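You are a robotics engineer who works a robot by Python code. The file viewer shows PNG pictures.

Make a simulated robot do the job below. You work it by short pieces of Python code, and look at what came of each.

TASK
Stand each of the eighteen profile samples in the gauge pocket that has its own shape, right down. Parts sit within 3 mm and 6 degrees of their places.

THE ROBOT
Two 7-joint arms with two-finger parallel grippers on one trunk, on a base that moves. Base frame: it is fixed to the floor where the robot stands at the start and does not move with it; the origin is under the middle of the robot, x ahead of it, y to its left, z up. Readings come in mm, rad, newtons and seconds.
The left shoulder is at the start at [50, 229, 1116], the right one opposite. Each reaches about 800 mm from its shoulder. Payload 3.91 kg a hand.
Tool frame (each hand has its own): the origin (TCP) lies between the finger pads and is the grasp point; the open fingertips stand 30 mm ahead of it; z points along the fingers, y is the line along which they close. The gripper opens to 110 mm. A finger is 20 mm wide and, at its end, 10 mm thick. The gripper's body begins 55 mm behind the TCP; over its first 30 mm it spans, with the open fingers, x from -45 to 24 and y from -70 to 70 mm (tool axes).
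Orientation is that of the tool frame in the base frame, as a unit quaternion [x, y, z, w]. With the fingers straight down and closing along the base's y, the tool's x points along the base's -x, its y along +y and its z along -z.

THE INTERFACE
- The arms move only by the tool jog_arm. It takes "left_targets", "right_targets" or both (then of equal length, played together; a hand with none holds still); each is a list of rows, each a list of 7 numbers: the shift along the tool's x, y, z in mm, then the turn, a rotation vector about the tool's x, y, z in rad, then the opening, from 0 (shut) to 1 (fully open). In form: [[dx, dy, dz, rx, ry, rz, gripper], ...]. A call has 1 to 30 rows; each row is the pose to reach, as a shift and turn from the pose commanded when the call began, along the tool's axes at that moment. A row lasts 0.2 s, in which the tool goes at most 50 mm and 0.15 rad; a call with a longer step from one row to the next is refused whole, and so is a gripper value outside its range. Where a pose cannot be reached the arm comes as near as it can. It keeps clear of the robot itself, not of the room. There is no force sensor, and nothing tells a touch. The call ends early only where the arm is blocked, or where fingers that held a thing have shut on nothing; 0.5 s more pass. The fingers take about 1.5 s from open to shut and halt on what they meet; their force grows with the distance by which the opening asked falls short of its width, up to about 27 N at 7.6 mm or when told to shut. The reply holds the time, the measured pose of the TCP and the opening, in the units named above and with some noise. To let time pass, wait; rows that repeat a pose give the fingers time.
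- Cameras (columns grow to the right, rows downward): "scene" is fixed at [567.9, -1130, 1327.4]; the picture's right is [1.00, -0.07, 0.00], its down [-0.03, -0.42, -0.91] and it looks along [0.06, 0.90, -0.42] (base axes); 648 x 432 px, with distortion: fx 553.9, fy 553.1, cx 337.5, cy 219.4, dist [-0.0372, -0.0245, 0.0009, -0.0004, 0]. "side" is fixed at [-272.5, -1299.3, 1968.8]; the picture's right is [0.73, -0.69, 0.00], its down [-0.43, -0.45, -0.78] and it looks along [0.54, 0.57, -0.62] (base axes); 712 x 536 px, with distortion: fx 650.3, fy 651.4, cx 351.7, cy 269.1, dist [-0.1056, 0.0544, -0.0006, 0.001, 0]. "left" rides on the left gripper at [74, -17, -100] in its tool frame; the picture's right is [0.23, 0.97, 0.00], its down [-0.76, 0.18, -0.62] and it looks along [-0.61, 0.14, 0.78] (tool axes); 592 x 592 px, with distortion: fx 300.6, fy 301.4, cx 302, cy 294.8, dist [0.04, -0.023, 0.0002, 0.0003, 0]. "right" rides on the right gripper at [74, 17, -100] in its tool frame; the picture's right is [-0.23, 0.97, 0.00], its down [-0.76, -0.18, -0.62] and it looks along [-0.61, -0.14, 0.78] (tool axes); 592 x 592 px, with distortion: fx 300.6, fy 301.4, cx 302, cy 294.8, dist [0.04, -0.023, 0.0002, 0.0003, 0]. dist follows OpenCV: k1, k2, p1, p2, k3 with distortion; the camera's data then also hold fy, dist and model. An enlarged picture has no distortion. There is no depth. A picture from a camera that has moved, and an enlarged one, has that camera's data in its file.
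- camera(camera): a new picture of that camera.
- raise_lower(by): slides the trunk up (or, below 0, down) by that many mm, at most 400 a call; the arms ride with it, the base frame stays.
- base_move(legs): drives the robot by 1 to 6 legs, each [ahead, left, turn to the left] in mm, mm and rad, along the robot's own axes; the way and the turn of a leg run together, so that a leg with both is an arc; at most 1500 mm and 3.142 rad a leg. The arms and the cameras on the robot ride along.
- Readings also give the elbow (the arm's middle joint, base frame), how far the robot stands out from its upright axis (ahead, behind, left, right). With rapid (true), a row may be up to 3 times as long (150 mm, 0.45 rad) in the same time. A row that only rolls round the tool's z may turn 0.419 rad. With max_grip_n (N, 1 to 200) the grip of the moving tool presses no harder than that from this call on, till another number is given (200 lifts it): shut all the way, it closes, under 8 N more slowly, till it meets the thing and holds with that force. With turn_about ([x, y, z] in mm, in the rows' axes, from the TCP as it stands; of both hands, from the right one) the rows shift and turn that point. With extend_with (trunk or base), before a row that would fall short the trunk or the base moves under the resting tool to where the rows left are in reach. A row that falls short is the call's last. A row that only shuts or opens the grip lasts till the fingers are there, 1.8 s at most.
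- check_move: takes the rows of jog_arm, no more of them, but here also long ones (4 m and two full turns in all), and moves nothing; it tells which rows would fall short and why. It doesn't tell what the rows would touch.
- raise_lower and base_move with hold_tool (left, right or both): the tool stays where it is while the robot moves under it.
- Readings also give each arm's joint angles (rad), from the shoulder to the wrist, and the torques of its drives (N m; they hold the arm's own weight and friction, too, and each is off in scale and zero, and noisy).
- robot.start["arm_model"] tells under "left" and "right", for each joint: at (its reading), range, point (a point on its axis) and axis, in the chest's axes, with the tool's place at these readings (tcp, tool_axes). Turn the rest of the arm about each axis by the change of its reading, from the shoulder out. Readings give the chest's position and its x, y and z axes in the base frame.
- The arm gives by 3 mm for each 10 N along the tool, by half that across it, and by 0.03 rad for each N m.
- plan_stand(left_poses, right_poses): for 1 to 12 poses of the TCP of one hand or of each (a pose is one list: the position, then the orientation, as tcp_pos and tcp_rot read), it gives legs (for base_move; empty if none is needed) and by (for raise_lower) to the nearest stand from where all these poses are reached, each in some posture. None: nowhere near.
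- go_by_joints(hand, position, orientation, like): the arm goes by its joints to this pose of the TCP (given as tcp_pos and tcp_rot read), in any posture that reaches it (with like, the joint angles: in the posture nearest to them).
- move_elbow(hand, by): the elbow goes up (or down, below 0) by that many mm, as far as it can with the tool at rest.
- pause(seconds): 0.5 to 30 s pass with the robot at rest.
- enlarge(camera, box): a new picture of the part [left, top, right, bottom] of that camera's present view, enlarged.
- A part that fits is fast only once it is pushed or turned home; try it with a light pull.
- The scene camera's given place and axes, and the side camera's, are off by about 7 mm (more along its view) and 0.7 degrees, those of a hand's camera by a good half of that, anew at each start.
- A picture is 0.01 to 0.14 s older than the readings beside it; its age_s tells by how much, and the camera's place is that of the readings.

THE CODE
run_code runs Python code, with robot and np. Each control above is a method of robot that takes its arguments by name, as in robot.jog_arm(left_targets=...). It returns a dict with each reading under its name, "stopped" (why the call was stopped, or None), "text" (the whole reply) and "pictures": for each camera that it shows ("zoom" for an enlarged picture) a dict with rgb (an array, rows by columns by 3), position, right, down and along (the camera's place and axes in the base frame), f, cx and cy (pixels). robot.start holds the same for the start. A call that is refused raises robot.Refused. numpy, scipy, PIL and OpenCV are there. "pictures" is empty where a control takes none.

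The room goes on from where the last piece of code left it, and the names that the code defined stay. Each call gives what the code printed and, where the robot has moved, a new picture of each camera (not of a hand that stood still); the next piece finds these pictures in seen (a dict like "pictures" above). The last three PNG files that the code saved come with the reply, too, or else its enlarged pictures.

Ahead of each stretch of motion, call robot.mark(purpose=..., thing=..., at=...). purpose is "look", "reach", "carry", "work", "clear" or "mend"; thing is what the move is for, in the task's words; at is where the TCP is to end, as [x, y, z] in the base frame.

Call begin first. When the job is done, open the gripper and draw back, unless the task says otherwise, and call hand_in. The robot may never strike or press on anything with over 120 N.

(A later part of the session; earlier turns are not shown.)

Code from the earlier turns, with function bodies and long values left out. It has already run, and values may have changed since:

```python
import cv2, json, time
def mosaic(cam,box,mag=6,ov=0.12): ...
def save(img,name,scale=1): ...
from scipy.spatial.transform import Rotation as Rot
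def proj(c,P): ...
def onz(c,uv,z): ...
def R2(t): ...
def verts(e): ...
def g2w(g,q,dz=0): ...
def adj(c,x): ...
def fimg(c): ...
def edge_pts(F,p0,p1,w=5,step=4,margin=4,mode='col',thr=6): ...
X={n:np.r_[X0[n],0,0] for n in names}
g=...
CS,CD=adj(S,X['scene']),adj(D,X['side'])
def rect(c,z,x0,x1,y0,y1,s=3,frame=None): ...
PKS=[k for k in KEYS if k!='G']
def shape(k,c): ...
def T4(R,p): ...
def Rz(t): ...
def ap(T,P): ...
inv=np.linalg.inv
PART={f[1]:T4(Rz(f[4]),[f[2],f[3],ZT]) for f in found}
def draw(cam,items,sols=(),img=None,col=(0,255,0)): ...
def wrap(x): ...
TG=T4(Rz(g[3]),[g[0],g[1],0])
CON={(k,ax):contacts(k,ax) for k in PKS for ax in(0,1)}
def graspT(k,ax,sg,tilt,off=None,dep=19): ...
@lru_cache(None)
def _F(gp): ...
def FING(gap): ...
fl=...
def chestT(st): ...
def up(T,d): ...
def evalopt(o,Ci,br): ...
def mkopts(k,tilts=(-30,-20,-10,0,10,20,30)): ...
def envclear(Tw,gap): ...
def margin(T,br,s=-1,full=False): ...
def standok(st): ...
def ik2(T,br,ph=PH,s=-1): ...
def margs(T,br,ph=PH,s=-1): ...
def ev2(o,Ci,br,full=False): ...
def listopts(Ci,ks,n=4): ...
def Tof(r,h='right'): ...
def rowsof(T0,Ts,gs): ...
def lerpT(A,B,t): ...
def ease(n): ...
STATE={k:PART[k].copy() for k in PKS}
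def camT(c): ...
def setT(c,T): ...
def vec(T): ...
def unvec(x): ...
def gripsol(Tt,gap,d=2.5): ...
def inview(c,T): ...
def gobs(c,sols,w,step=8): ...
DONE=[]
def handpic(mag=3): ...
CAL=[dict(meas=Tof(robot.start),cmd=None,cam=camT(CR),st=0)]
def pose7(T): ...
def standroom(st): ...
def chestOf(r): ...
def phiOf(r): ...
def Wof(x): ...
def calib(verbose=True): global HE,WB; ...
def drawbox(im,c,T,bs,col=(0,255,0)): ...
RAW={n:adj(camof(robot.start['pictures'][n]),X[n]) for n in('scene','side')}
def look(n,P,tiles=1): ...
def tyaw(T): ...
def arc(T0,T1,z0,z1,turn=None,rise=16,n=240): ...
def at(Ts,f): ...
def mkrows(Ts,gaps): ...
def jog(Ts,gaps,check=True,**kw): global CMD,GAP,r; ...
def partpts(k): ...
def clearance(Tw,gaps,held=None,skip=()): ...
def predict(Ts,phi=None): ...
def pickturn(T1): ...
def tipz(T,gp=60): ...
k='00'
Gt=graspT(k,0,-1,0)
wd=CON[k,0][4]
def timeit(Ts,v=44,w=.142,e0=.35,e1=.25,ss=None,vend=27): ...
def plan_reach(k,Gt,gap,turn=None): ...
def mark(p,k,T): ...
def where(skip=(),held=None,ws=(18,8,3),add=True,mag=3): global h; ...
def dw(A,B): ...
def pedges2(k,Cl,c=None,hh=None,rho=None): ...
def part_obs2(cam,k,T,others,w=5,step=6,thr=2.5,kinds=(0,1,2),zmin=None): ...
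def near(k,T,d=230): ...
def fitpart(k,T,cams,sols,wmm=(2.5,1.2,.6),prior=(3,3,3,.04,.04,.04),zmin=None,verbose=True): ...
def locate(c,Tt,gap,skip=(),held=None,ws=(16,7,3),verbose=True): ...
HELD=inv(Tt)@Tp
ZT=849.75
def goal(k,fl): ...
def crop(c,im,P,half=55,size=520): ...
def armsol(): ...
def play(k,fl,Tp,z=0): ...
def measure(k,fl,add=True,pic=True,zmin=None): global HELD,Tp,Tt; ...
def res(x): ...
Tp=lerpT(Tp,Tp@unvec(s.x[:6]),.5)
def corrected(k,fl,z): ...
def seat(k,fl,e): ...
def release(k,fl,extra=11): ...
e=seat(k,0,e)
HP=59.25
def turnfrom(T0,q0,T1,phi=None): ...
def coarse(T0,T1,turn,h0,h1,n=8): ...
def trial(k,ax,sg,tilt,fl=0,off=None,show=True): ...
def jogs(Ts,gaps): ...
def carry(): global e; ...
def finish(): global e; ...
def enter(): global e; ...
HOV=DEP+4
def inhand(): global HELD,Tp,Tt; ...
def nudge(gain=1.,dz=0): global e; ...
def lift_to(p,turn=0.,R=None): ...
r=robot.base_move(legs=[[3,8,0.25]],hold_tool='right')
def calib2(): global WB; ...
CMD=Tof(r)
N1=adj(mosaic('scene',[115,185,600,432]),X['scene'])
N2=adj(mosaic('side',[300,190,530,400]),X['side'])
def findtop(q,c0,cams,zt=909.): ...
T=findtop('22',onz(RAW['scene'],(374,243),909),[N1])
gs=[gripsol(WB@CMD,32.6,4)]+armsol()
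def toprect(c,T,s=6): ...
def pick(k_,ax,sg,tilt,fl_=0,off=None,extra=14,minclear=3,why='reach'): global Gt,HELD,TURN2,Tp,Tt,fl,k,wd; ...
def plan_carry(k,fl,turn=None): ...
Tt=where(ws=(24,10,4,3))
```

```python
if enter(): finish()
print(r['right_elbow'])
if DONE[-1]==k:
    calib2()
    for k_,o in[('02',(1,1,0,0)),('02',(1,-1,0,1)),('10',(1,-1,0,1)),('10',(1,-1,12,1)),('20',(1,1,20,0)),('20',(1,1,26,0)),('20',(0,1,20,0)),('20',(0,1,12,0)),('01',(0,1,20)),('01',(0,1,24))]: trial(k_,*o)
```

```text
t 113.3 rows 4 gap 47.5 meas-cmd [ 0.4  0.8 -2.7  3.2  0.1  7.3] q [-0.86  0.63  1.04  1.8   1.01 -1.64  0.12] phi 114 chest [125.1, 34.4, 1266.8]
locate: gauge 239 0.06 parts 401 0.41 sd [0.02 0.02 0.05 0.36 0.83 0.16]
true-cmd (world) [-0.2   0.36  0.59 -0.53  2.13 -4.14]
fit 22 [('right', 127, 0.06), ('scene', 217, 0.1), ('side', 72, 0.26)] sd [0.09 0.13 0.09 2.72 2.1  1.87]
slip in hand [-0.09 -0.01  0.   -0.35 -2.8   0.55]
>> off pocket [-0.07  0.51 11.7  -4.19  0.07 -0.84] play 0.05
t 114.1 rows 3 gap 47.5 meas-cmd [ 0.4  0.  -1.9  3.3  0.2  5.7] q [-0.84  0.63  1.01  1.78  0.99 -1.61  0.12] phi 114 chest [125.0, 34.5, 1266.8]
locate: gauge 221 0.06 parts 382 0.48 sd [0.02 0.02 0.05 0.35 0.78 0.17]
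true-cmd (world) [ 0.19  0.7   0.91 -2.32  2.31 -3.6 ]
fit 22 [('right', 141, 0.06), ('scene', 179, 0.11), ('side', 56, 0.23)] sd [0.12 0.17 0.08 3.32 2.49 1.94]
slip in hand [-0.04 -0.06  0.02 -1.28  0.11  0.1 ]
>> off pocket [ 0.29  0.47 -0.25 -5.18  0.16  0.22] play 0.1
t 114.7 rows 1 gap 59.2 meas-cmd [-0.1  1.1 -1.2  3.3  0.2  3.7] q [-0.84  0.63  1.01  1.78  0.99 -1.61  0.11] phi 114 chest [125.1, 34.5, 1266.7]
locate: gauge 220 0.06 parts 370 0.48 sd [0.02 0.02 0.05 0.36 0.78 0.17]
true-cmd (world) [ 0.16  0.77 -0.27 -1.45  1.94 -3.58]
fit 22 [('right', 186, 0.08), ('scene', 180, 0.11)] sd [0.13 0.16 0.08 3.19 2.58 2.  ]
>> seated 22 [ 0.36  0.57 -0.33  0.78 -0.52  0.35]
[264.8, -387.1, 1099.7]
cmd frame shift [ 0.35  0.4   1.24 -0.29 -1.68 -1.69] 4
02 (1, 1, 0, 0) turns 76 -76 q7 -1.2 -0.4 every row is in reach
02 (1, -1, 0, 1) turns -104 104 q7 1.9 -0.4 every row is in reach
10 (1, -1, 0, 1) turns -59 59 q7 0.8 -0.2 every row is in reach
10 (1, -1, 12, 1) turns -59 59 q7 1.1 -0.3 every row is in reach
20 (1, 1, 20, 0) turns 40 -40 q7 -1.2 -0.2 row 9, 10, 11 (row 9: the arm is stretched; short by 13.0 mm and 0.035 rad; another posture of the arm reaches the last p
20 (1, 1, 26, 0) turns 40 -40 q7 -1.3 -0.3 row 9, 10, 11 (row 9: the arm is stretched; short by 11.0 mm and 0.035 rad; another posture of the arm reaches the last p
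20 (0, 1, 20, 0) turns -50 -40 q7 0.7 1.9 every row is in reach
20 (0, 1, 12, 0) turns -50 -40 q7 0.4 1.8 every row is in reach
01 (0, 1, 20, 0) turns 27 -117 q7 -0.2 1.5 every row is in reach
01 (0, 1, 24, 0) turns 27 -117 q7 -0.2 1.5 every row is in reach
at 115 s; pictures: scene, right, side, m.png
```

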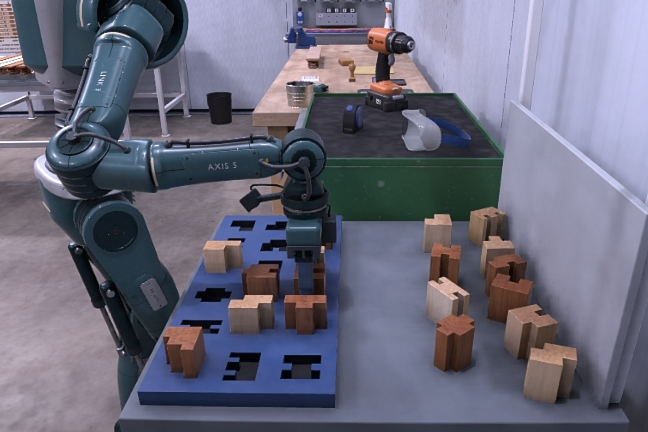

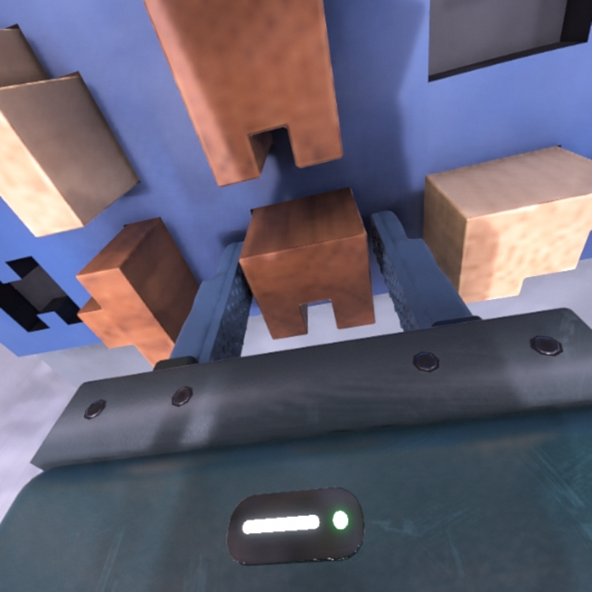

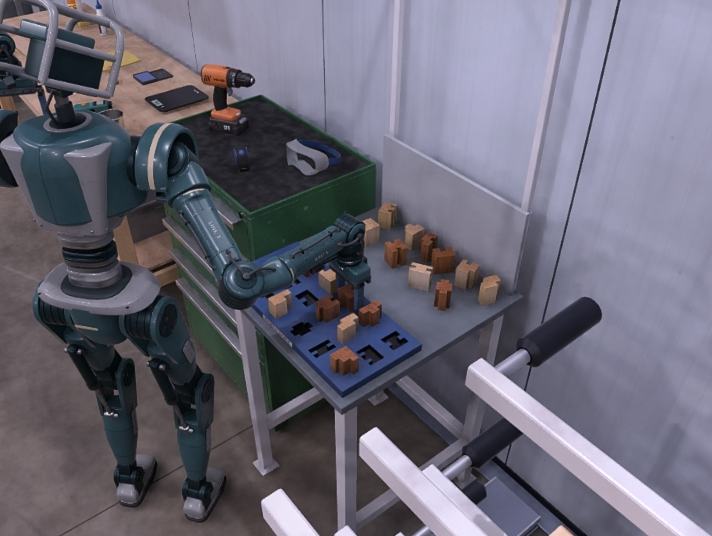

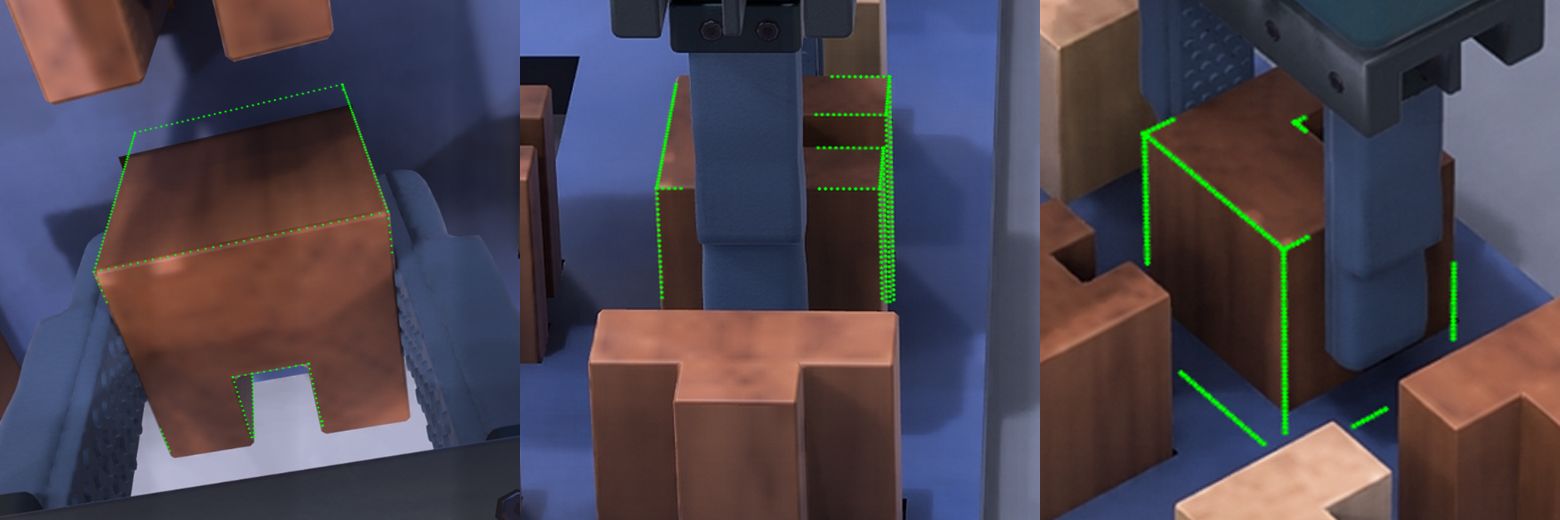

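```python
def plan_carry(k,fl,turn=None):
    T1=inv(WB)@up(goal(k,fl),HOV)@inv(HELD);turn=pickturn(T1) if turn is None else turn
    zb=(WB@CMD@HELD)[2,3];away=-TG[:3,0]*(9 if k=='01' else 0)
    for z0,z1 in sorted([(p,q) for p in(872,885,900,912,922) for q in(888,900,918,926)],key=sum):
        D_,ss=arc(CMD,T1,CMD[2,3]+z0-zb,T1[2,3]+z1-(g[2]+4),turn,rise=20)
        for j,(T,s) in enumerate(zip(D_,ss)): T[:3,3]+=away*min(1,j/20)*(1-s)
        f=timeit(D_,v=35,e0=.15,vend=24);Ts=[at(D_,x) for x in f];Tm=[lerpT(A,B,t) for A,B in zip([CMD]+Ts[:-1],Ts) for t in(.5,1)]
        far=[T for T in Tm if min(np.linalg.norm(T[:2,3]-CMD[:2,3])-np.linalg.norm(away),np.linalg.norm(T[:2,3]-T1[:2,3]))>2]
        c=clearance([WB@T for T in far],[wd]*len(far),held=(k,HELD),skip=[k])
        if c[0]>=13: break
    print('carry',k,'turn %.0f'%np.degrees(turn),'rows',len(Ts),'z',z0,z1,'clear',c);assert c[0]>7
    return Ts
pick('01',0,1,22);calib2()
```

```text
01 (0, 1, 22, 0) turns 27 -117 q7 -0.2 1.5 every row is in reach
reach 01 turn 27 rows 16 clear (5.0, 0, '22') others (18.0, 0, '32')
place clear (12.1, 0, '00')
t 118.8 rows 17 gap 39.9 meas-cmd [-0.1 -1.2 -2.4 -3.3 -5.7 -1.7] q [ 0.56  0.93 -0.23  0.83  1.   -1.12 -0.27] phi 124 chest [125.6, 34.4, 1266.2]
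locate: gauge 0 -1.00 parts 132 0.32 sd [0.62 0.59 0.67 9.46 7.59 7.17]
true-cmd (world) [-1.42 -1.42  1.37  4.59 -0.61  6.96]
fit 01 [('right', 173, 0.04)] sd [0.12 0.13 0.15 2.74 2.5  3.49]
part moved [-0.08 -0.63  0.14  2.23  0.06  8.46] in hand [-0.1 -1.4 -1.3  1.5  1.9  1.5]
cmd frame shift [ 0.13  0.11  1.41  0.77 -2.48 -1.21] 5
at 119 s; pictures: scene, right, side, 769_zoom.png, 770_zoom.png, 771_zoom.png
```

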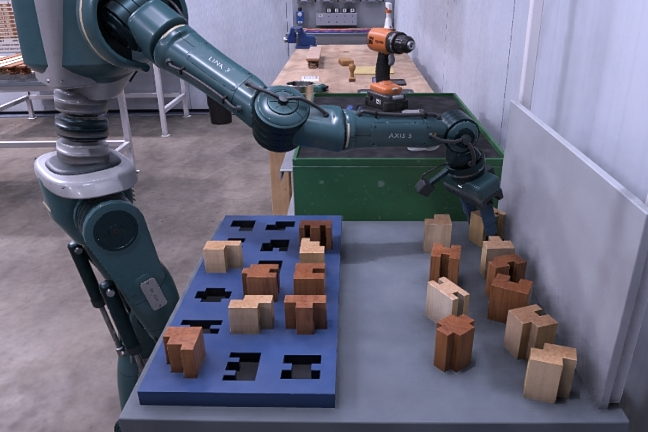

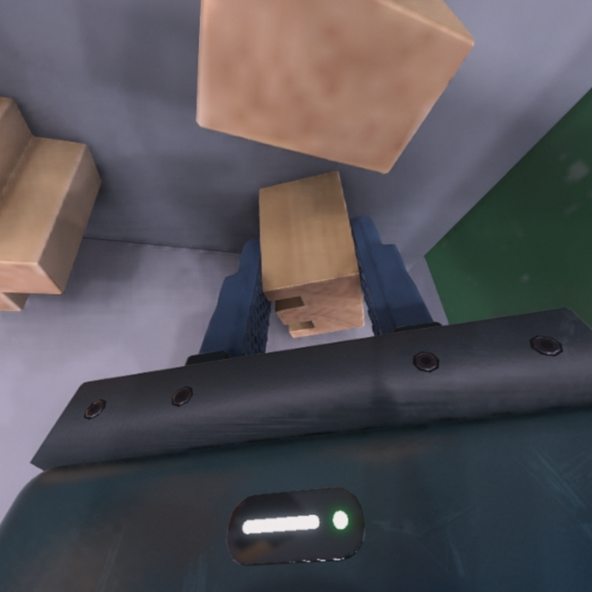

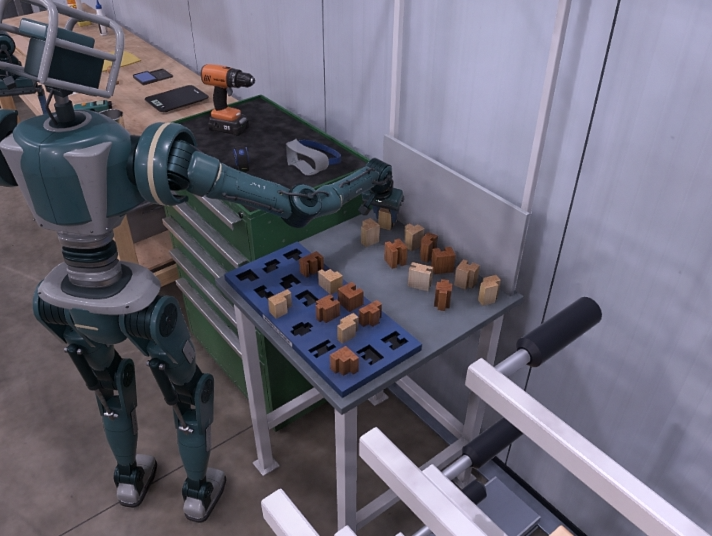

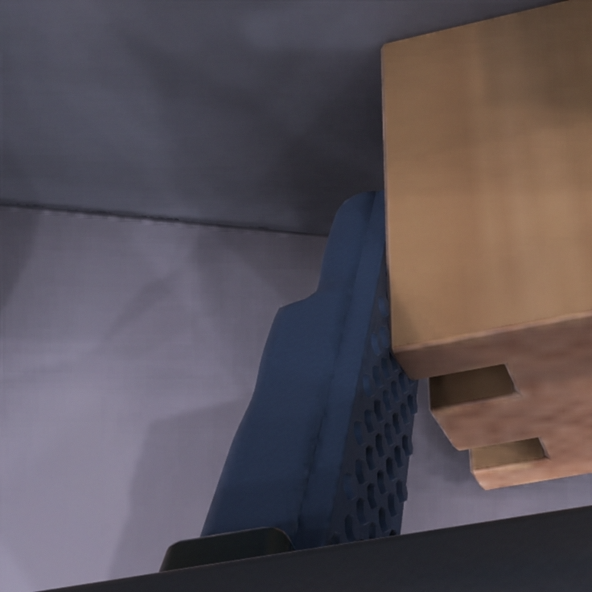

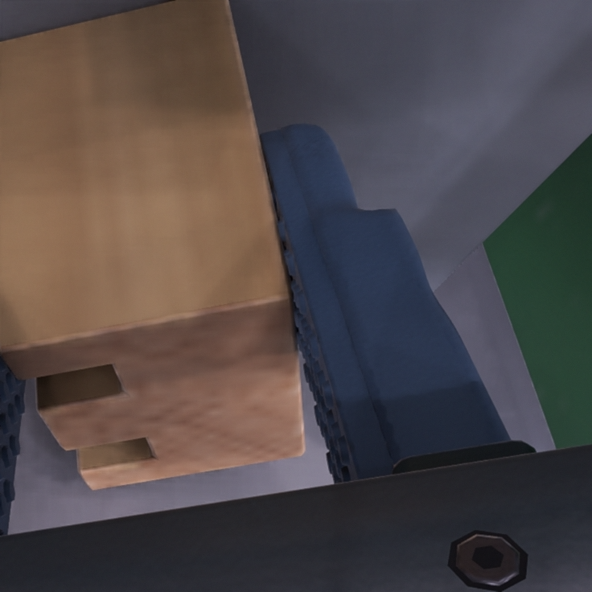

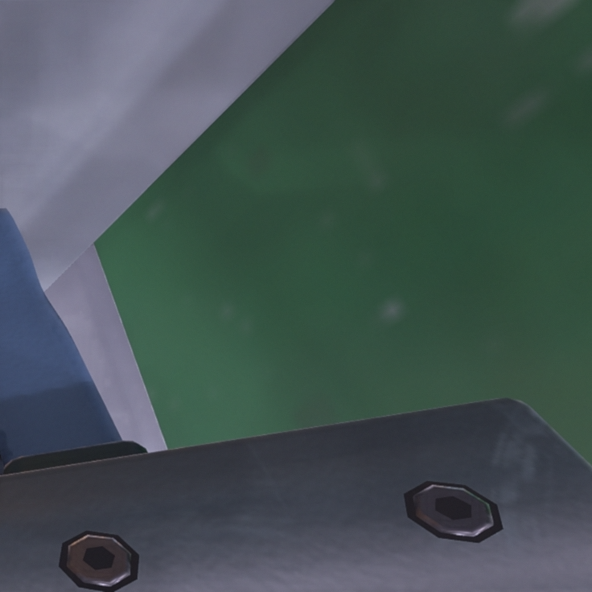

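```python
CAL.pop();calib2();carry()
if enter(): finish()
print(r['right_elbow'])
```

```text
cmd frame shift [ 0.35  0.4   1.24 -0.29 -1.68 -1.69] 4
carry 01 turn -117 rows 23 z 912 918 clear (13.9, 0, 'panel-part')
t 123.8 rows 23 gap 39.5 meas-cmd [ 0.6  0.  -2.3 -4.3  2.2  1.4] q [-0.75  0.38  1.32  1.75  0.47 -1.66  1.22] phi 128 chest [125.6, 34.3, 1265.7]
locate: gauge 357 0.10 parts 308 0.59 sd [0.01 0.02 0.04 0.47 0.59 0.19]
true-cmd (world) [ 0.87  0.95  0.51 -0.22 -1.76  3.  ]
fit 01 [('right', 169, 0.04), ('scene', 263, 0.09), ('side', 234, 0.08)] sd [0.05 0.06 0.04 1.59 1.3  1.37]
slip in hand [ 0.06  0.13  0.01  2.89 -0.1   0.75]
>> off pocket [ 1.    1.15 20.42  2.84 -1.87  3.76] play -0.65
t 124.9 rows 4 gap 39.5 meas-cmd [ 0.4 -0.6 -1.5 -6.4  3.9 -3. ] q [-0.74  0.37  1.3   1.73  0.46 -1.63  1.22] phi 128 chest [125.2, 35.3, 1265.4]
locate: gauge 343 0.12 parts 322 0.68 sd [0.02 0.02 0.03 0.43 0.55 0.19]
true-cmd (world) [ 0.36  0.79 -0.48  3.44 -3.38  6.87]
fit 01 [('right', 128, 0.08), ('scene', 194, 0.05), ('side', 178, 0.14)] sd [0.07 0.12 0.05 2.13 1.83 1.62]
slip in hand [-0.01  0.09  0.03 -0.52  0.27  0.37]
>> off pocket [-0.35  0.1  10.37  3.26 -1.01  4.24] play 0.12
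t 126.0 rows 3 gap 39.5 meas-cmd [-1.  -0.  -1.7 -1.5  0.7  5.6] q [-0.73  0.37  1.28  1.71  0.44 -1.61  1.22] phi 128 chest [125.3, 35.3, 1265.4]
locate: gauge 330 0.11 parts 335 1.01 sd [0.02 0.02 0.03 0.41 0.53 0.19]
true-cmd (world) [ 0.8   0.39  0.19  2.32 -3.48  0.29]
fit 01 [('right', 116, 0.1), ('scene', 179, 0.04), ('side', 153, 0.14)] sd [0.1  0.13 0.05 2.32 2.32 1.87]
slip in hand [-0.01 -0.11 -0.14  1.83  0.45  0.48]
>> off pocket [ 0.17 -0.48 -0.04  2.37 -0.26 -3.99] play 0.02
t 126.5 rows 1 gap 50.6 meas-cmd [-1.1 -0.1 -1.6 -1.5  0.7  5.6] q [-0.73  0.37  1.28  1.7   0.44 -1.6   1.22] phi 128 chest [125.2, 35.4, 1265.4]
locate: gauge 321 0.12 parts 340 0.99 sd [0.02 0.02 0.03 0.41 0.55 0.2 ]
true-cmd (world) [ 0.65  0.3   0.13  0.02 -3.31  0.14]
fit 01 [('right', 174, 0.08), ('scene', 218, 0.05)] sd [0.1  0.15 0.05 2.42 2.03 1.67]
>> seated 01 [ 0.04 -0.41 -0.2   1.45 -0.04 -4.41]
[218.8, -335.9, 1051.5]
at 127 s; pictures: scene, right, side, m.png
```

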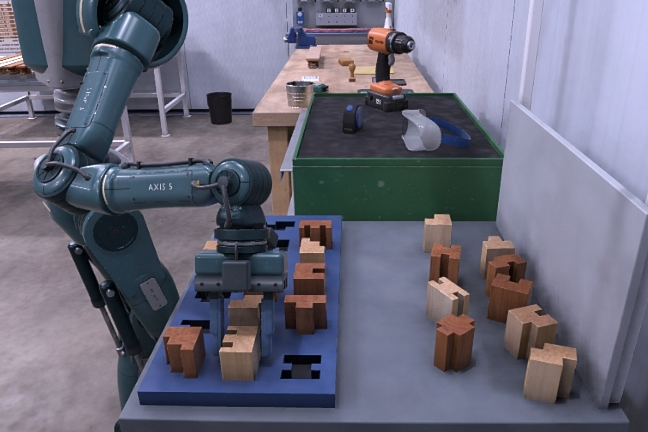

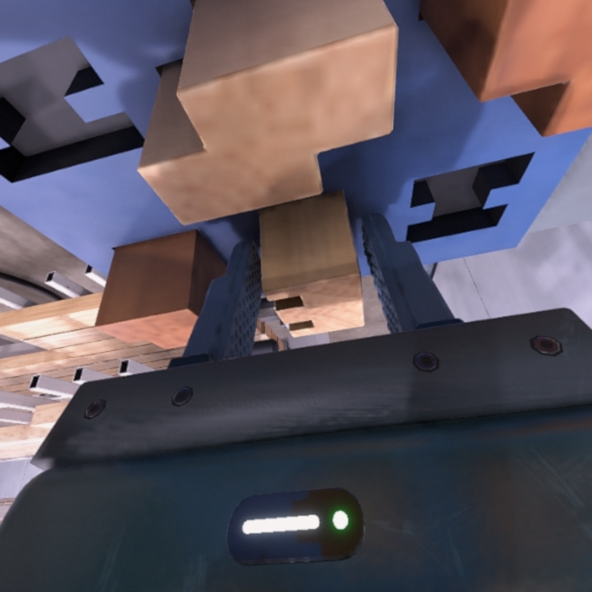

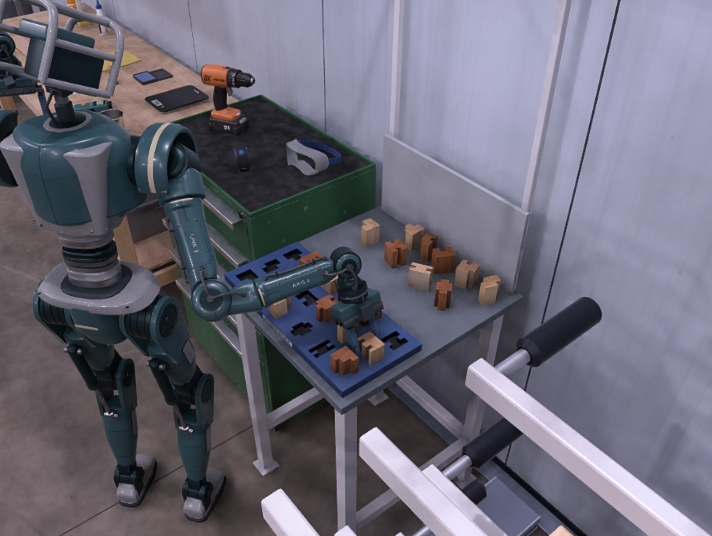

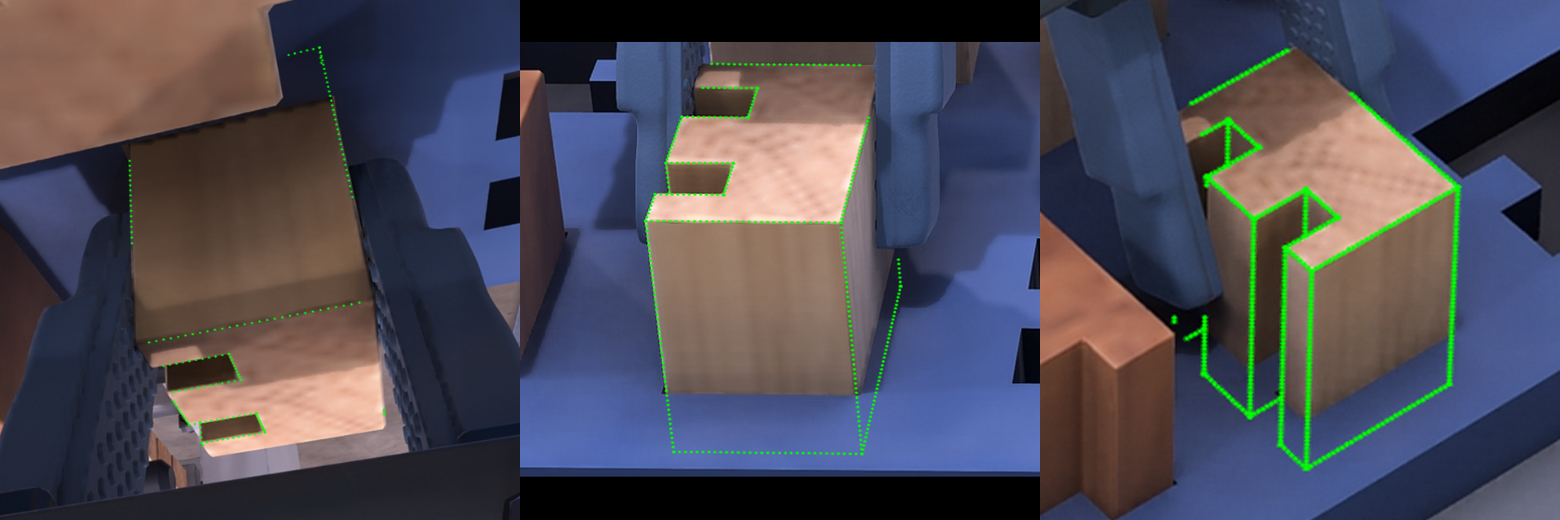

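```python
calib2();pick('02',1,-1,0,1);carry()
if enter(): finish()
print(r['right_elbow'])
if DONE[-1]==k:
    calib2()
    for k_,o in[('10',(1,-1,0,1)),('10',(1,-1,12,1)),('20',(0,1,20,0)),('20',(0,1,14,0)),('20',(0,1,20,1))]: trial(k_,*o)
```

```text
cmd frame shift [ 0.5   0.46  1.38 -0.54 -2.19 -1.22] 6
02 (1, -1, 0, 1) turns -13 104 q7 1.9 -0.4 every row is in reach
reach 02 turn -13 rows 15 clear (5.2, 0, '01') others (16.7, 0, '00')
place clear (25.7, 0, '12')
t 130.9 rows 16 gap 45.6 meas-cmd [-0.7  0.7 -1.6 -2.3  0.1 -0.3] q [ 0.27  1.01  0.17  0.87  0.87 -1.55  1.84] phi 127 chest [125.2, 35.4, 1264.9]
locate: gauge 3 0.04 parts 259 0.40 sd [0.07 0.11 0.17 1.32 1.91 0.81]
true-cmd (world) [-0.14 -0.47 -0.3   1.96 -0.51  1.88]
fit 02 [('right', 244, 0.07)] sd [0.1  0.1  0.23 1.73 2.59 2.39]
part moved [ 0.15  0.01 -0.43  1.52 -1.13 -1.82] in hand [ 0.4 -0.1 -0.1 -0.7  0.2 -3.7]
carry 02 turn 104 rows 20 z 900 918 clear (15.8, 6, '10')
t 135.4 rows 20 gap 45.6 meas-cmd [-1.4  0.8 -1.8  3.6 -2.6  2.8] q [-0.85  0.78  1.28  1.17  1.02 -1.6  -0.43] phi 118 chest [125.1, 35.3, 1265.3]
locate: gauge 15 0.09 parts 310 0.54 sd [0.11 0.08 0.23 1.72 2.69 1.11]
true-cmd (world) [ 0.56  0.51  0.4   0.38  0.35 -0.66]
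fit 02 [('right', 247, 0.09), ('scene', 267, 0.07), ('side', 184, 0.11)] sd [0.05 0.07 0.06 1.48 1.4  1.38]
slip in hand [ 0.28  0.02  0.4  -0.21  1.3  -0.35]
>> off pocket [ 0.21  0.56 20.7   0.56 -0.92 -1.01] play -0.0
t 136.5 rows 4 gap 45.6 meas-cmd [-0.5 -1.6 -2.6  1.1 -3.5 -0.2] q [-0.83  0.78  1.26  1.14  1.01 -1.57 -0.44] phi 118 chest [125.2, 35.3, 1265.3]
locate: gauge 8 0.31 parts 302 0.65 sd [0.18 0.1  0.28 2.99 3.47 1.13]
true-cmd (world) [ 1.17  0.13 -0.21 -1.86 -1.62  1.26]
fit 02 [('right', 210, 0.08), ('scene', 199, 0.07), ('side', 125, 0.13)] sd [0.08 0.12 0.09 2.37 2.01 1.55]
slip in hand [ 0.08  0.12 -0.08  2.26 -2.22 -1.3 ]
>> off pocket [ 0.69 -0.56 10.7  -4.32  0.05  0.62] play -0.13
t 137.2 rows 3 gap 45.6 meas-cmd [-0.7  0.9 -1.5  3.2 -3.4 -0.5] q [-0.82  0.77  1.24  1.13  1.   -1.55 -0.45] phi 117 chest [125.2, 35.4, 1265.4]
locate: gauge 22 0.18 parts 275 0.96 sd [0.17 0.08 0.25 2.2  3.01 1.03]
true-cmd (world) [ 1.09  0.96  0.14 -2.76  0.39  2.14]
fit 02 [('right', 195, 0.08), ('scene', 174, 0.06), ('side', 108, 0.22)] sd [0.11 0.17 0.09 3.19 2.46 1.7 ]
slip in hand [-0.07  0.06 -0.03  1.08  0.75 -0.06]
>> off pocket [ 0.16  0.41 -0.28 -4.32  1.2   1.13] play 0.14
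t 137.8 rows 1 gap 56.7 meas-cmd [-0.6  0.8 -0.4  3.2 -3.4 -0.5] q [-0.81  0.77  1.23  1.13  1.   -1.55 -0.45] phi 117 chest [125.2, 35.4, 1265.3]
locate: gauge 20 0.15 parts 276 0.96 sd [0.19 0.08 0.26 2.36 3.26 1.11]
true-cmd (world) [ 0.68  1.07 -1.01 -3.2  -0.7   2.18]
fit 02 [('right', 242, 0.07), ('scene', 176, 0.06)] sd [0.11 0.16 0.08 3.03 2.5  1.65]
>> seated 02 [ 0.01  0.6  -0.29 -1.54  1.66  0.48]
[309.1, -399.5, 1118.2]
cmd frame shift [ 0.63  0.52  1.28 -0.7  -2.23 -0.98] 9
10 (1, -1, 0, 1) turns -59 59 q7 0.8 -0.2 every row is in reach
10 (1, -1, 12, 1) turns -59 59 q7 1.1 -0.3 every row is in reach
20 (0, 1, 20, 0) turns -50 -40 q7 0.7 1.9 every row is in reach
20 (0, 1, 14, 0) turns -50 -40 q7 0.5 1.8 every row is in reach
20 (0, 1, 20, 1) turns -50 140 q7 0.7 -1.8 every row is in reach
at 138 s; pictures: scene, right, side, m.png
```

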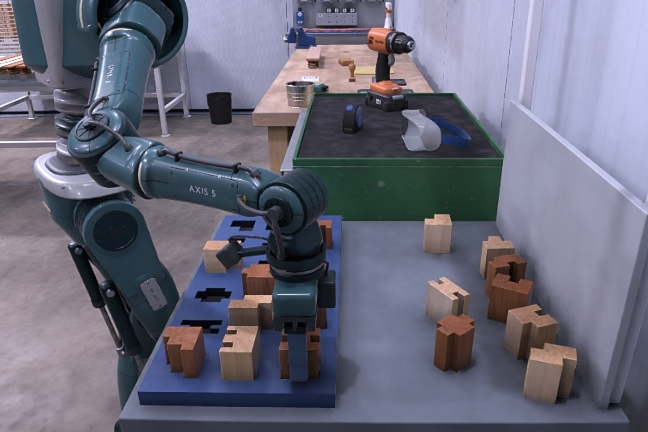

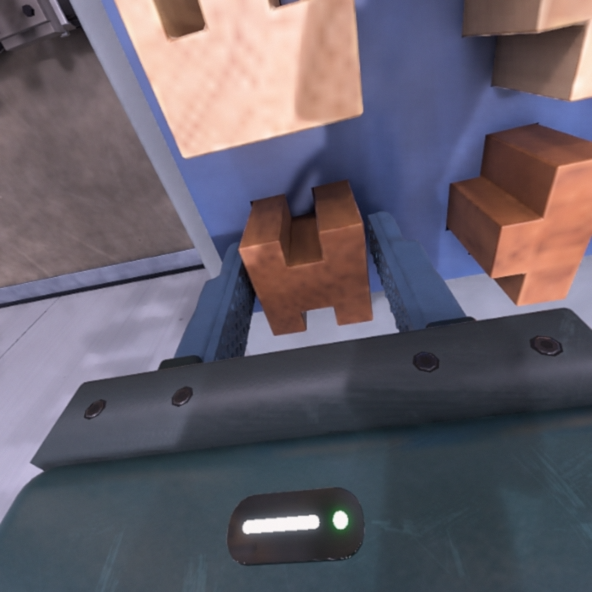

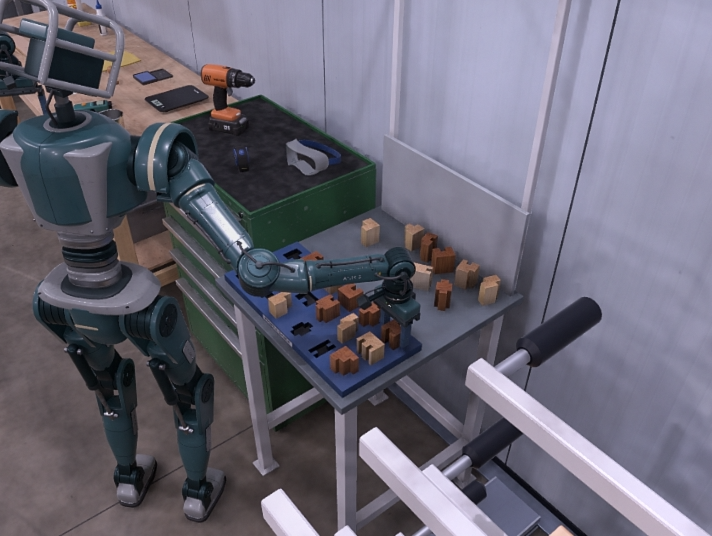

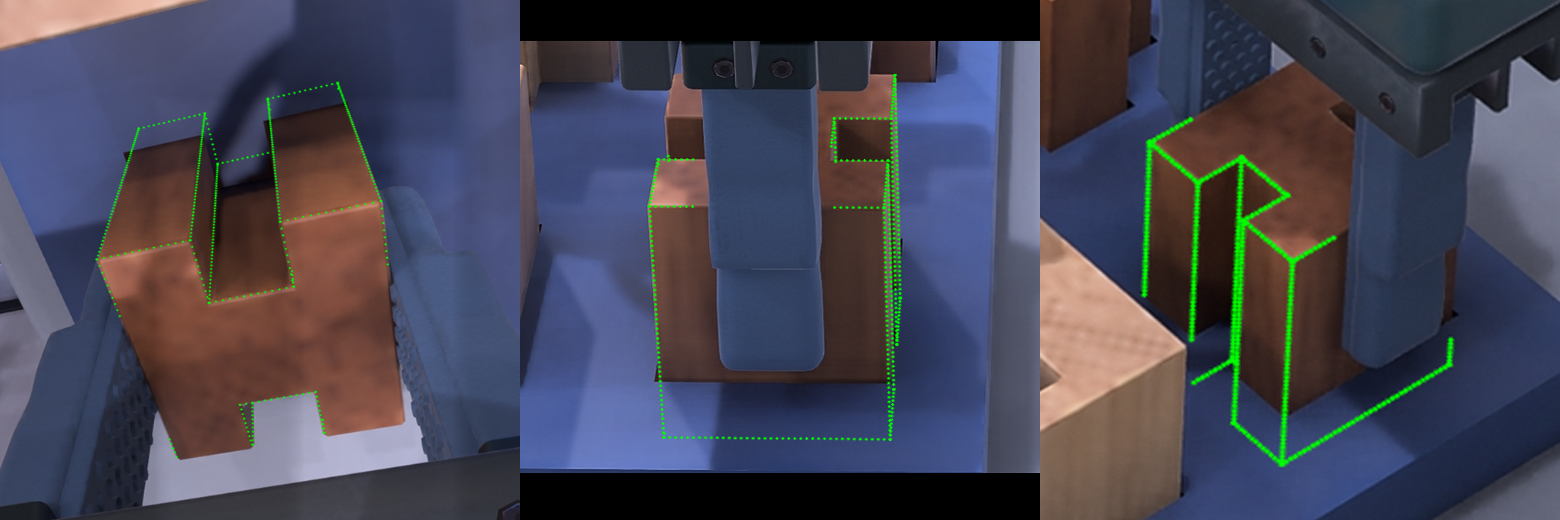

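```python
def isblue(c): return (c[:,2]>75)&(c[:,2]>1.45*c[:,0])&(c[:,2]>1.35*c[:,1])
def gauge_obs(c,g,E,w=5,step=5):
    F=fimg(c); out=[]
    for k,e in E.items():
        if k in DONE: continue
        P=g2w(g,verts(e)); n=len(e);dep=(P-c['C'])@c['R'][2]
        for i in range(n):
            A,B=P[i],P[(i+1)%n]
            segs=[(A,B)] if k!='G' else [(A+(B-A)*j/8,A+(B-A)*(j+1)/8) for j in range(8)]
            for A,B in segs:
                if min((A-c['C'])@c['R'][2],(B-c['C'])@c['R'][2])<30: continue
                p,s,cl,cr=edge_pts(F,proj(c,A),proj(c,B),w=w,step=step*(2 if k=='G' else 1),mode='col' if k=='G' else 'blue',thr=8)
                if len(p)==0: continue
                ok=(isblue(cl)&(cr[:,2]<.62*cl[:,2])) if k!='G' else (isblue(cr)&((cl[:,2]<.65*cr[:,2])|(cl[:,2]<1.3*cl[:,0])))
                if ok.sum()>=2: out.append((k,i,p[ok]))
    return out
def pick(k_,ax,sg,tilt,fl_=0,off=None,extra=14,minclear=3,why='reach',dep=20.5,rel=11):
    global k,fl,Gt,wd,HELD,TURN2,Tt,Tp,REL
    ok,t1,t2=trial(k_,ax,sg,tilt,fl_,off);assert ok
    k,fl,TURN2,REL=k_,fl_,t2,rel;Gt=graspT(k,ax,sg,tilt,off,dep=dep);wd=CON[k,ax][4]
    Ts,gaps=plan_reach(k,Gt,wd+extra,t1);assert clearance([WB@T for T in Ts],gaps)[0]>=minclear
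    pc=clearance([goal(k,fl)@Gt],[wd+rel],skip=[k]);print('place clear',pc);assert pc[0]>2
    mark(why,k,Ts[-1]);jogs(Ts+[Ts[-1]],gaps+[0]);assert abs(r['right_finger_gap']-wd)<3
    inhand()
def finish():
    global e
    e=seat(k,fl,e)
    if e[2]<1.2: release(k,fl,REL)
pick('20',0,1,16,0,dep=14,rel=8);carry()
if enter(): finish()
print(r['right_elbow'])
```

```text
20 (0, 1, 16, 0) turns -50 -40 q7 0.6 1.8 every row is in reach
reach 20 turn -50 rows 12 clear (4.5, 0, '02') others (22.8, 11, '10')
place clear (3.0, 0, '21')
t 141.6 rows 13 gap 53.3 meas-cmd [-1.7  0.8 -2.2 -0.1 -1.7  2.1] q [-0.08  1.14  0.52  0.61  0.84 -1.2   0.55] phi 120 chest [125.2, 35.4, 1264.9]
locate: gauge 0 -1.00 parts 230 0.35 sd [0.28 0.16 0.32 2.16 2.41 1.78]
true-cmd (world) [ 0.83 -0.03  0.65  2.96  1.01  3.67]
fit 20 [('right', 242, 0.07)] sd [0.09 0.11 0.13 3.03 1.89 2.87]
part moved [ 0.61  0.4  -0.16  2.33  0.91  3.66] in hand [-0.   0.3 -0.8 -0.6  0.3 -0. ]
carry 20 turn -40 rows 18 z 900 918 clear (13.0, 9, '12')
t 145.6 rows 18 gap 53.3 meas-cmd [ 0.4  1.6 -1.7 -6.4  0.2 -1.5] q [-0.84  0.06  1.16  2.32  0.53 -1.82  1.49] phi 125 chest [125.2, 35.3, 1265.3]
locate: gauge 97 0.06 parts 254 0.35 sd [0.04 0.05 0.09 1.17 1.31 0.5 ]
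true-cmd (world) [ 0.65 -0.29  0.12  0.39 -4.3   2.79]
fit 20 [('right', 246, 0.06), ('scene', 298, 0.12), ('side', 159, 0.17)] sd [0.05 0.07 0.05 1.94 1.4  1.77]
slip in hand [-0.11  0.55  0.62  2.71  2.59 -3.19]
>> off pocket [ 0.84  0.37 20.63  3.49 -1.65 -0.4 ] play -0.26
t 146.6 rows 4 gap 53.3 meas-cmd [-1.1  0.3 -1.3 -5.1  3.6 -1. ] q [-0.84  0.05  1.14  2.31  0.51 -1.79  1.48] phi 125 chest [125.2, 35.4, 1265.2]
locate: gauge 99 0.05 parts 259 0.39 sd [0.05 0.05 0.07 1.06 0.88 0.57]
true-cmd (world) [ 0.11 -0.72  0.35  3.44 -4.92  2.41]
fit 20 [('right', 194, 0.07), ('scene', 231, 0.1), ('side', 112, 0.16)] sd [0.06 0.13 0.05 2.76 1.61 1.98]
slip in hand [ 0.04  0.13 -0.33  4.71 -1.12 -1.1 ]
>> off pocket [-0.44 -0.16 11.28  7.8  -1.46 -1.49] play 0.11
t 147.3 rows 3 gap 53.3 meas-cmd [ 0.5  0.4 -2.9  1.1 -0.2 -0.9] q [-0.85  0.05  1.1   2.29  0.48 -1.77  1.5 ] phi 124 chest [125.5, 35.0, 1266.2]
locate: gauge 145 0.05 parts 254 0.61 sd [0.03 0.03 0.05 0.87 0.44 0.42]
true-cmd (world) [ 0.29  0.04  1.05 -0.63  2.97  1.51]
fit 20 [('right', 171, 0.06), ('scene', 184, 0.11), ('side', 94, 0.38)] sd [0.09 0.17 0.05 3.97 2.03 2.03]
slip in hand [ 0.14 -0.21 -0.11 -3.48 -1.55  4.2 ]
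>> off pocket [-0.42  0.18  0.01 -4.35  5.19  2.54] play 0.11
t 147.9 rows 1 gap 62.3 meas-cmd [ 1.3  0.2 -1.  -0.3  1.3 -0.7] q [-0.84  0.05  1.1   2.28  0.48 -1.76  1.5 ] phi 124 chest [125.5, 35.0, 1266.1]
locate: gauge 148 0.05 parts 243 0.65 sd [0.03 0.03 0.05 0.86 0.44 0.41]
true-cmd (world) [ 0.37  0.01 -0.02  0.16  1.97  1.85]
fit 20 [('right', 234, 0.07), ('scene', 237, 0.09)] sd [0.09 0.16 0.05 3.39 1.9  2.16]
>> seated 20 [-0.17  0.27 -0.21  3.3  -2.61  1.7 ]
[134.1, -278.0, 1056.2]
at 148 s; pictures: scene, right, side, m.png
```

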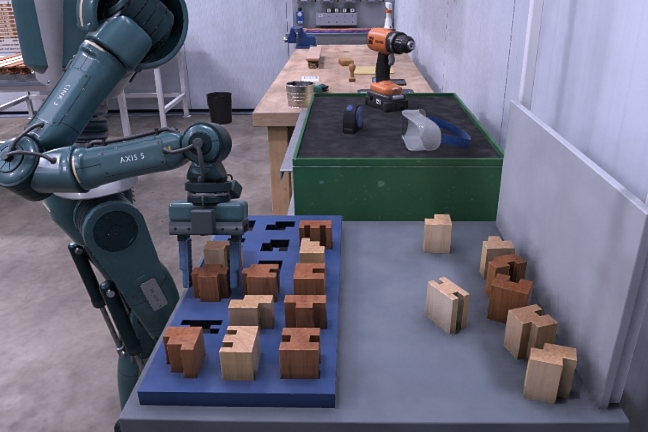

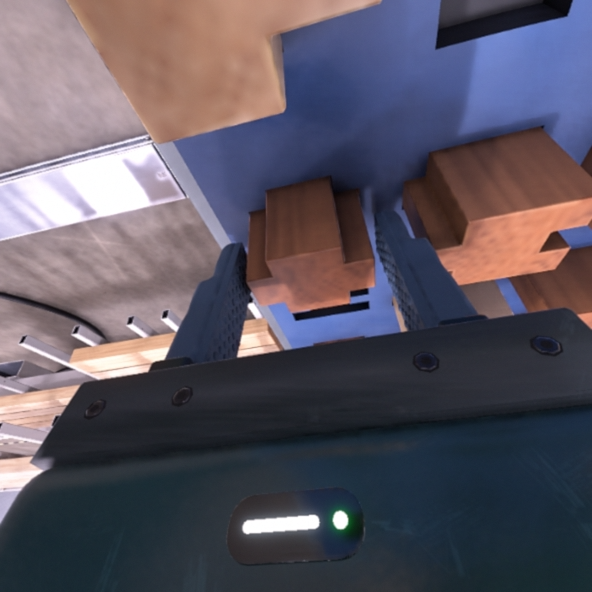

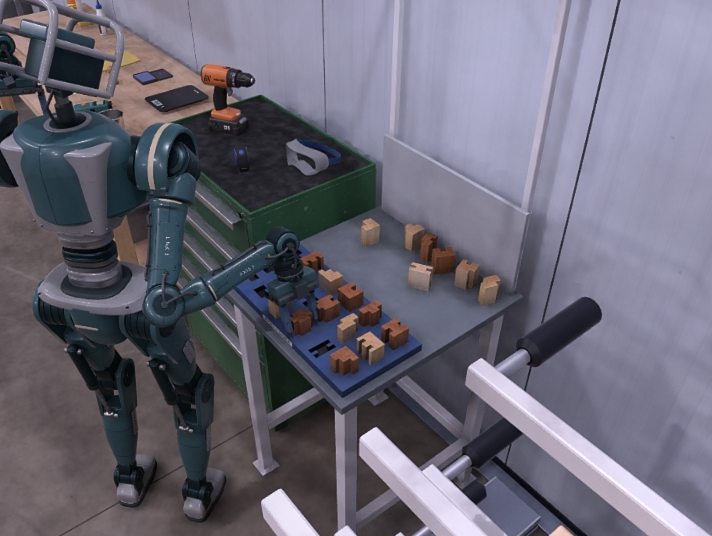

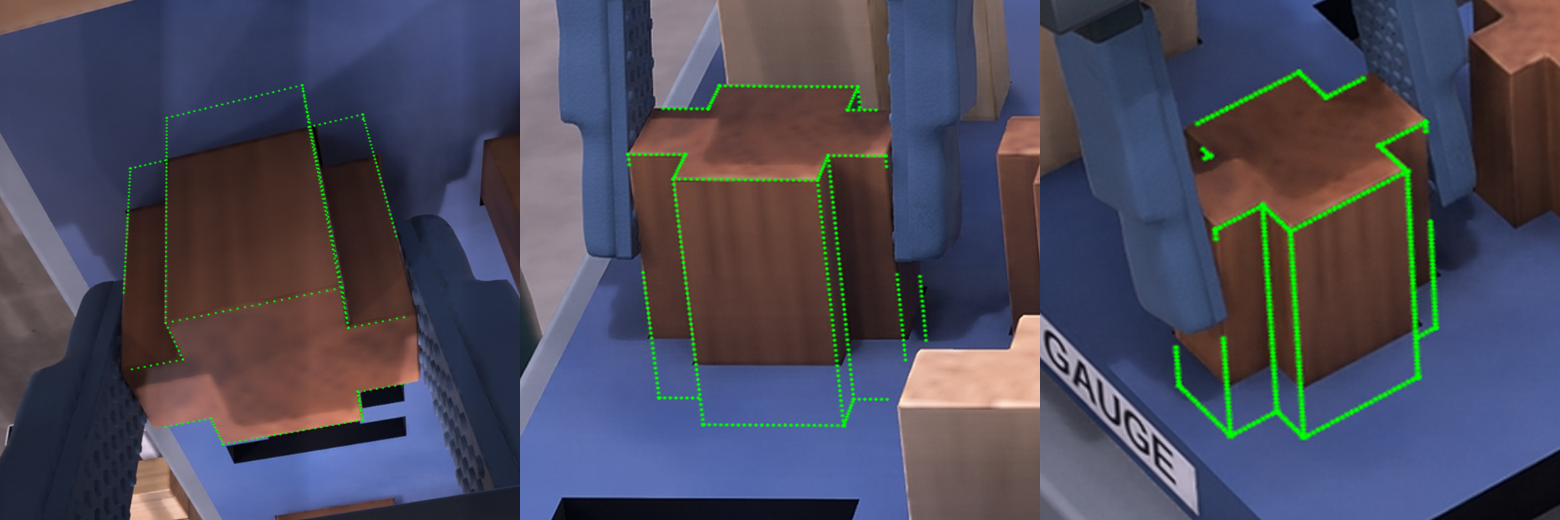

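```python
calib2();pick('10',1,-1,6,1);carry()
if enter(): finish()
print(r['right_elbow'])
if DONE[-1]==k:
    calib2()
    for k_,o in[('50',(1,-1,0)),('50',(0,-1,0)),('50',(1,-1,20)),('52',(1,-1,20)),('31',(0,-1,20))]: trial(k_,*o)
```

```text
cmd frame shift [ 0.72  0.52  1.37 -0.57 -2.38 -0.6 ] 12
10 (1, -1, 6, 1) turns 31 59 q7 0.9 -0.3 every row is in reach
reach 10 turn 31 rows 15 clear (3.9, 0, '20') others (8.5, 0, '21')
place clear (24.6, 0, '00')
t 152.0 rows 16 gap 31.2 meas-cmd [ 0.4 -0.5 -0.5 -2.1  1.6  0.4] q [ 0.04  1.12  0.31  0.73  0.93 -1.39  0.87] phi 118 chest [125.6, 35.0, 1266.6]
locate: gauge 9 0.04 parts 122 0.71 sd [0.4  0.27 0.37 3.34 5.73 3.81]
true-cmd (world) [-1.2  -0.62 -1.99  2.49  1.41  1.24]
fit 10 [('right', 243, 0.05)] sd [0.12 0.1  0.2  1.42 2.87 2.76]
part moved [-1.11 -0.8  -0.37  2.27  2.16  1.39] in hand [-0.4 -0.   1.6  0.8 -0.1  0.1]
carry 10 turn 59 rows 18 z 900 926 clear (17.0, 9, '12')
t 156.1 rows 18 gap 31.2 meas-cmd [-1.3 -0.3 -0.2 -3.3  0.5  6.2] q [-0.93  0.14  1.41  1.92  1.   -1.64 -0.38] phi 119 chest [125.6, 35.0, 1266.3]
locate: gauge 82 0.07 parts 281 0.76 sd [0.05 0.08 0.06 0.89 1.82 0.52]
true-cmd (world) [ 1.35 -0.11 -0.41  2.69  2.97 -3.64]
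fit 10 [('right', 224, 0.04), ('scene', 269, 0.04), ('side', 188, 0.12)] sd [0.05 0.06 0.06 1.23 1.48 1.55]
slip in hand [-0.01 -0.03 -0.05 -0.82  2.37 -0.2 ]
>> off pocket [ 1.19  0.17 19.43  3.22  0.83 -3.84] play -0.67
t 157.4 rows 4 gap 31.2 meas-cmd [-0.5 -0.1 -0.2 -6.6  1.3  0.4] q [-0.93  0.13  1.4   1.9   0.99 -1.62 -0.4 ] phi 119 chest [125.6, 35.0, 1266.3]
locate: gauge 48 0.09 parts 263 0.89 sd [0.1  0.1  0.07 1.12 2.1  0.78]
true-cmd (world) [0.86 0.01 0.01 5.66 2.62 0.91]
fit 10 [('right', 212, 0.03), ('scene', 235, 0.03), ('side', 133, 0.1)] sd [0.07 0.09 0.08 1.63 1.85 1.85]
slip in hand [-0.04 -0.04  0.21 -0.   -0.66  1.2 ]
>> off pocket [-0.44  0.28 12.03  3.01  0.57  5.75] play 0.04
t 158.3 rows 3 gap 31.2 meas-cmd [-1.   0.7 -1.7 -8.5  1.6 -4.3] q [-0.92  0.13  1.38  1.88  0.96 -1.59 -0.41] phi 119 chest [125.5, 35.1, 1266.3]
locate: gauge 24 0.08 parts 211 0.74 sd [0.16 0.12 0.13 1.62 3.46 1.31]
true-cmd (world) [0.8  0.03 0.64 8.39 0.98 4.57]
fit 10 [('right', 190, 0.07), ('scene', 191, 0.04), ('side', 104, 0.1)] sd [0.1  0.12 0.08 2.25 2.24 2.1 ]
slip in hand [ 0.05 -0.01  0.36  0.24 -1.42  0.54]
>> off pocket [-0.26  0.32  0.4   4.13  0.32  7.07] play 0.05
t 158.8 rows 1 gap 43.4 meas-cmd [-1.7  1.5 -0.7  2.1  1.1  7.2] q [-0.91  0.12  1.37  1.89  0.95 -1.59 -0.4 ] phi 119 chest [125.6, 35.0, 1266.3]
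locate: gauge 23 0.06 parts 196 0.68 sd [0.16 0.12 0.16 1.7  3.49 1.39]
true-cmd (world) [ 0.74  0.45 -0.05 -1.05  0.91 -4.21]
fit 10 [('right', 222, 0.04), ('scene', 198, 0.03)] sd [0.13 0.13 0.07 2.38 2.73 1.7 ]
>> seated 10 [-0.2   0.28 -0.13  1.08 -0.28  5.66]
[133.6, -307.1, 1075.3]
cmd frame shift [ 0.8   0.49  1.22 -0.22 -1.78 -1.07] 15
50 (1, -1, 0, 0) turns 87 93 q7 -1.1 -1.8 row 18, 19, 20 (row 18: joint 4 at its end (1 is at the shoulder); short by 7.0 mm and 0.035 rad; the last pose is in rea
50 (0, -1, 0, 0) turns -3 93 q7 0.5 -0.2 row 18, 19, 20 (row 18: joint 4 at its end (1 is at the shoulder); short by 14.0 mm and 0.052 rad; the last pose is in re
50 (1, -1, 20, 0) turns 87 93 q7 -1.4 -2.0 every row is in reach
52 (1, -1, 20, 0) turns 2 178 q7 0.1 -2.2 every row is in reach
31 (0, -1, 20, 0) turns -28 118 q7 0.4 -1.5 every row is in reach
at 159 s; pictures: scene, right, side, m.png
```

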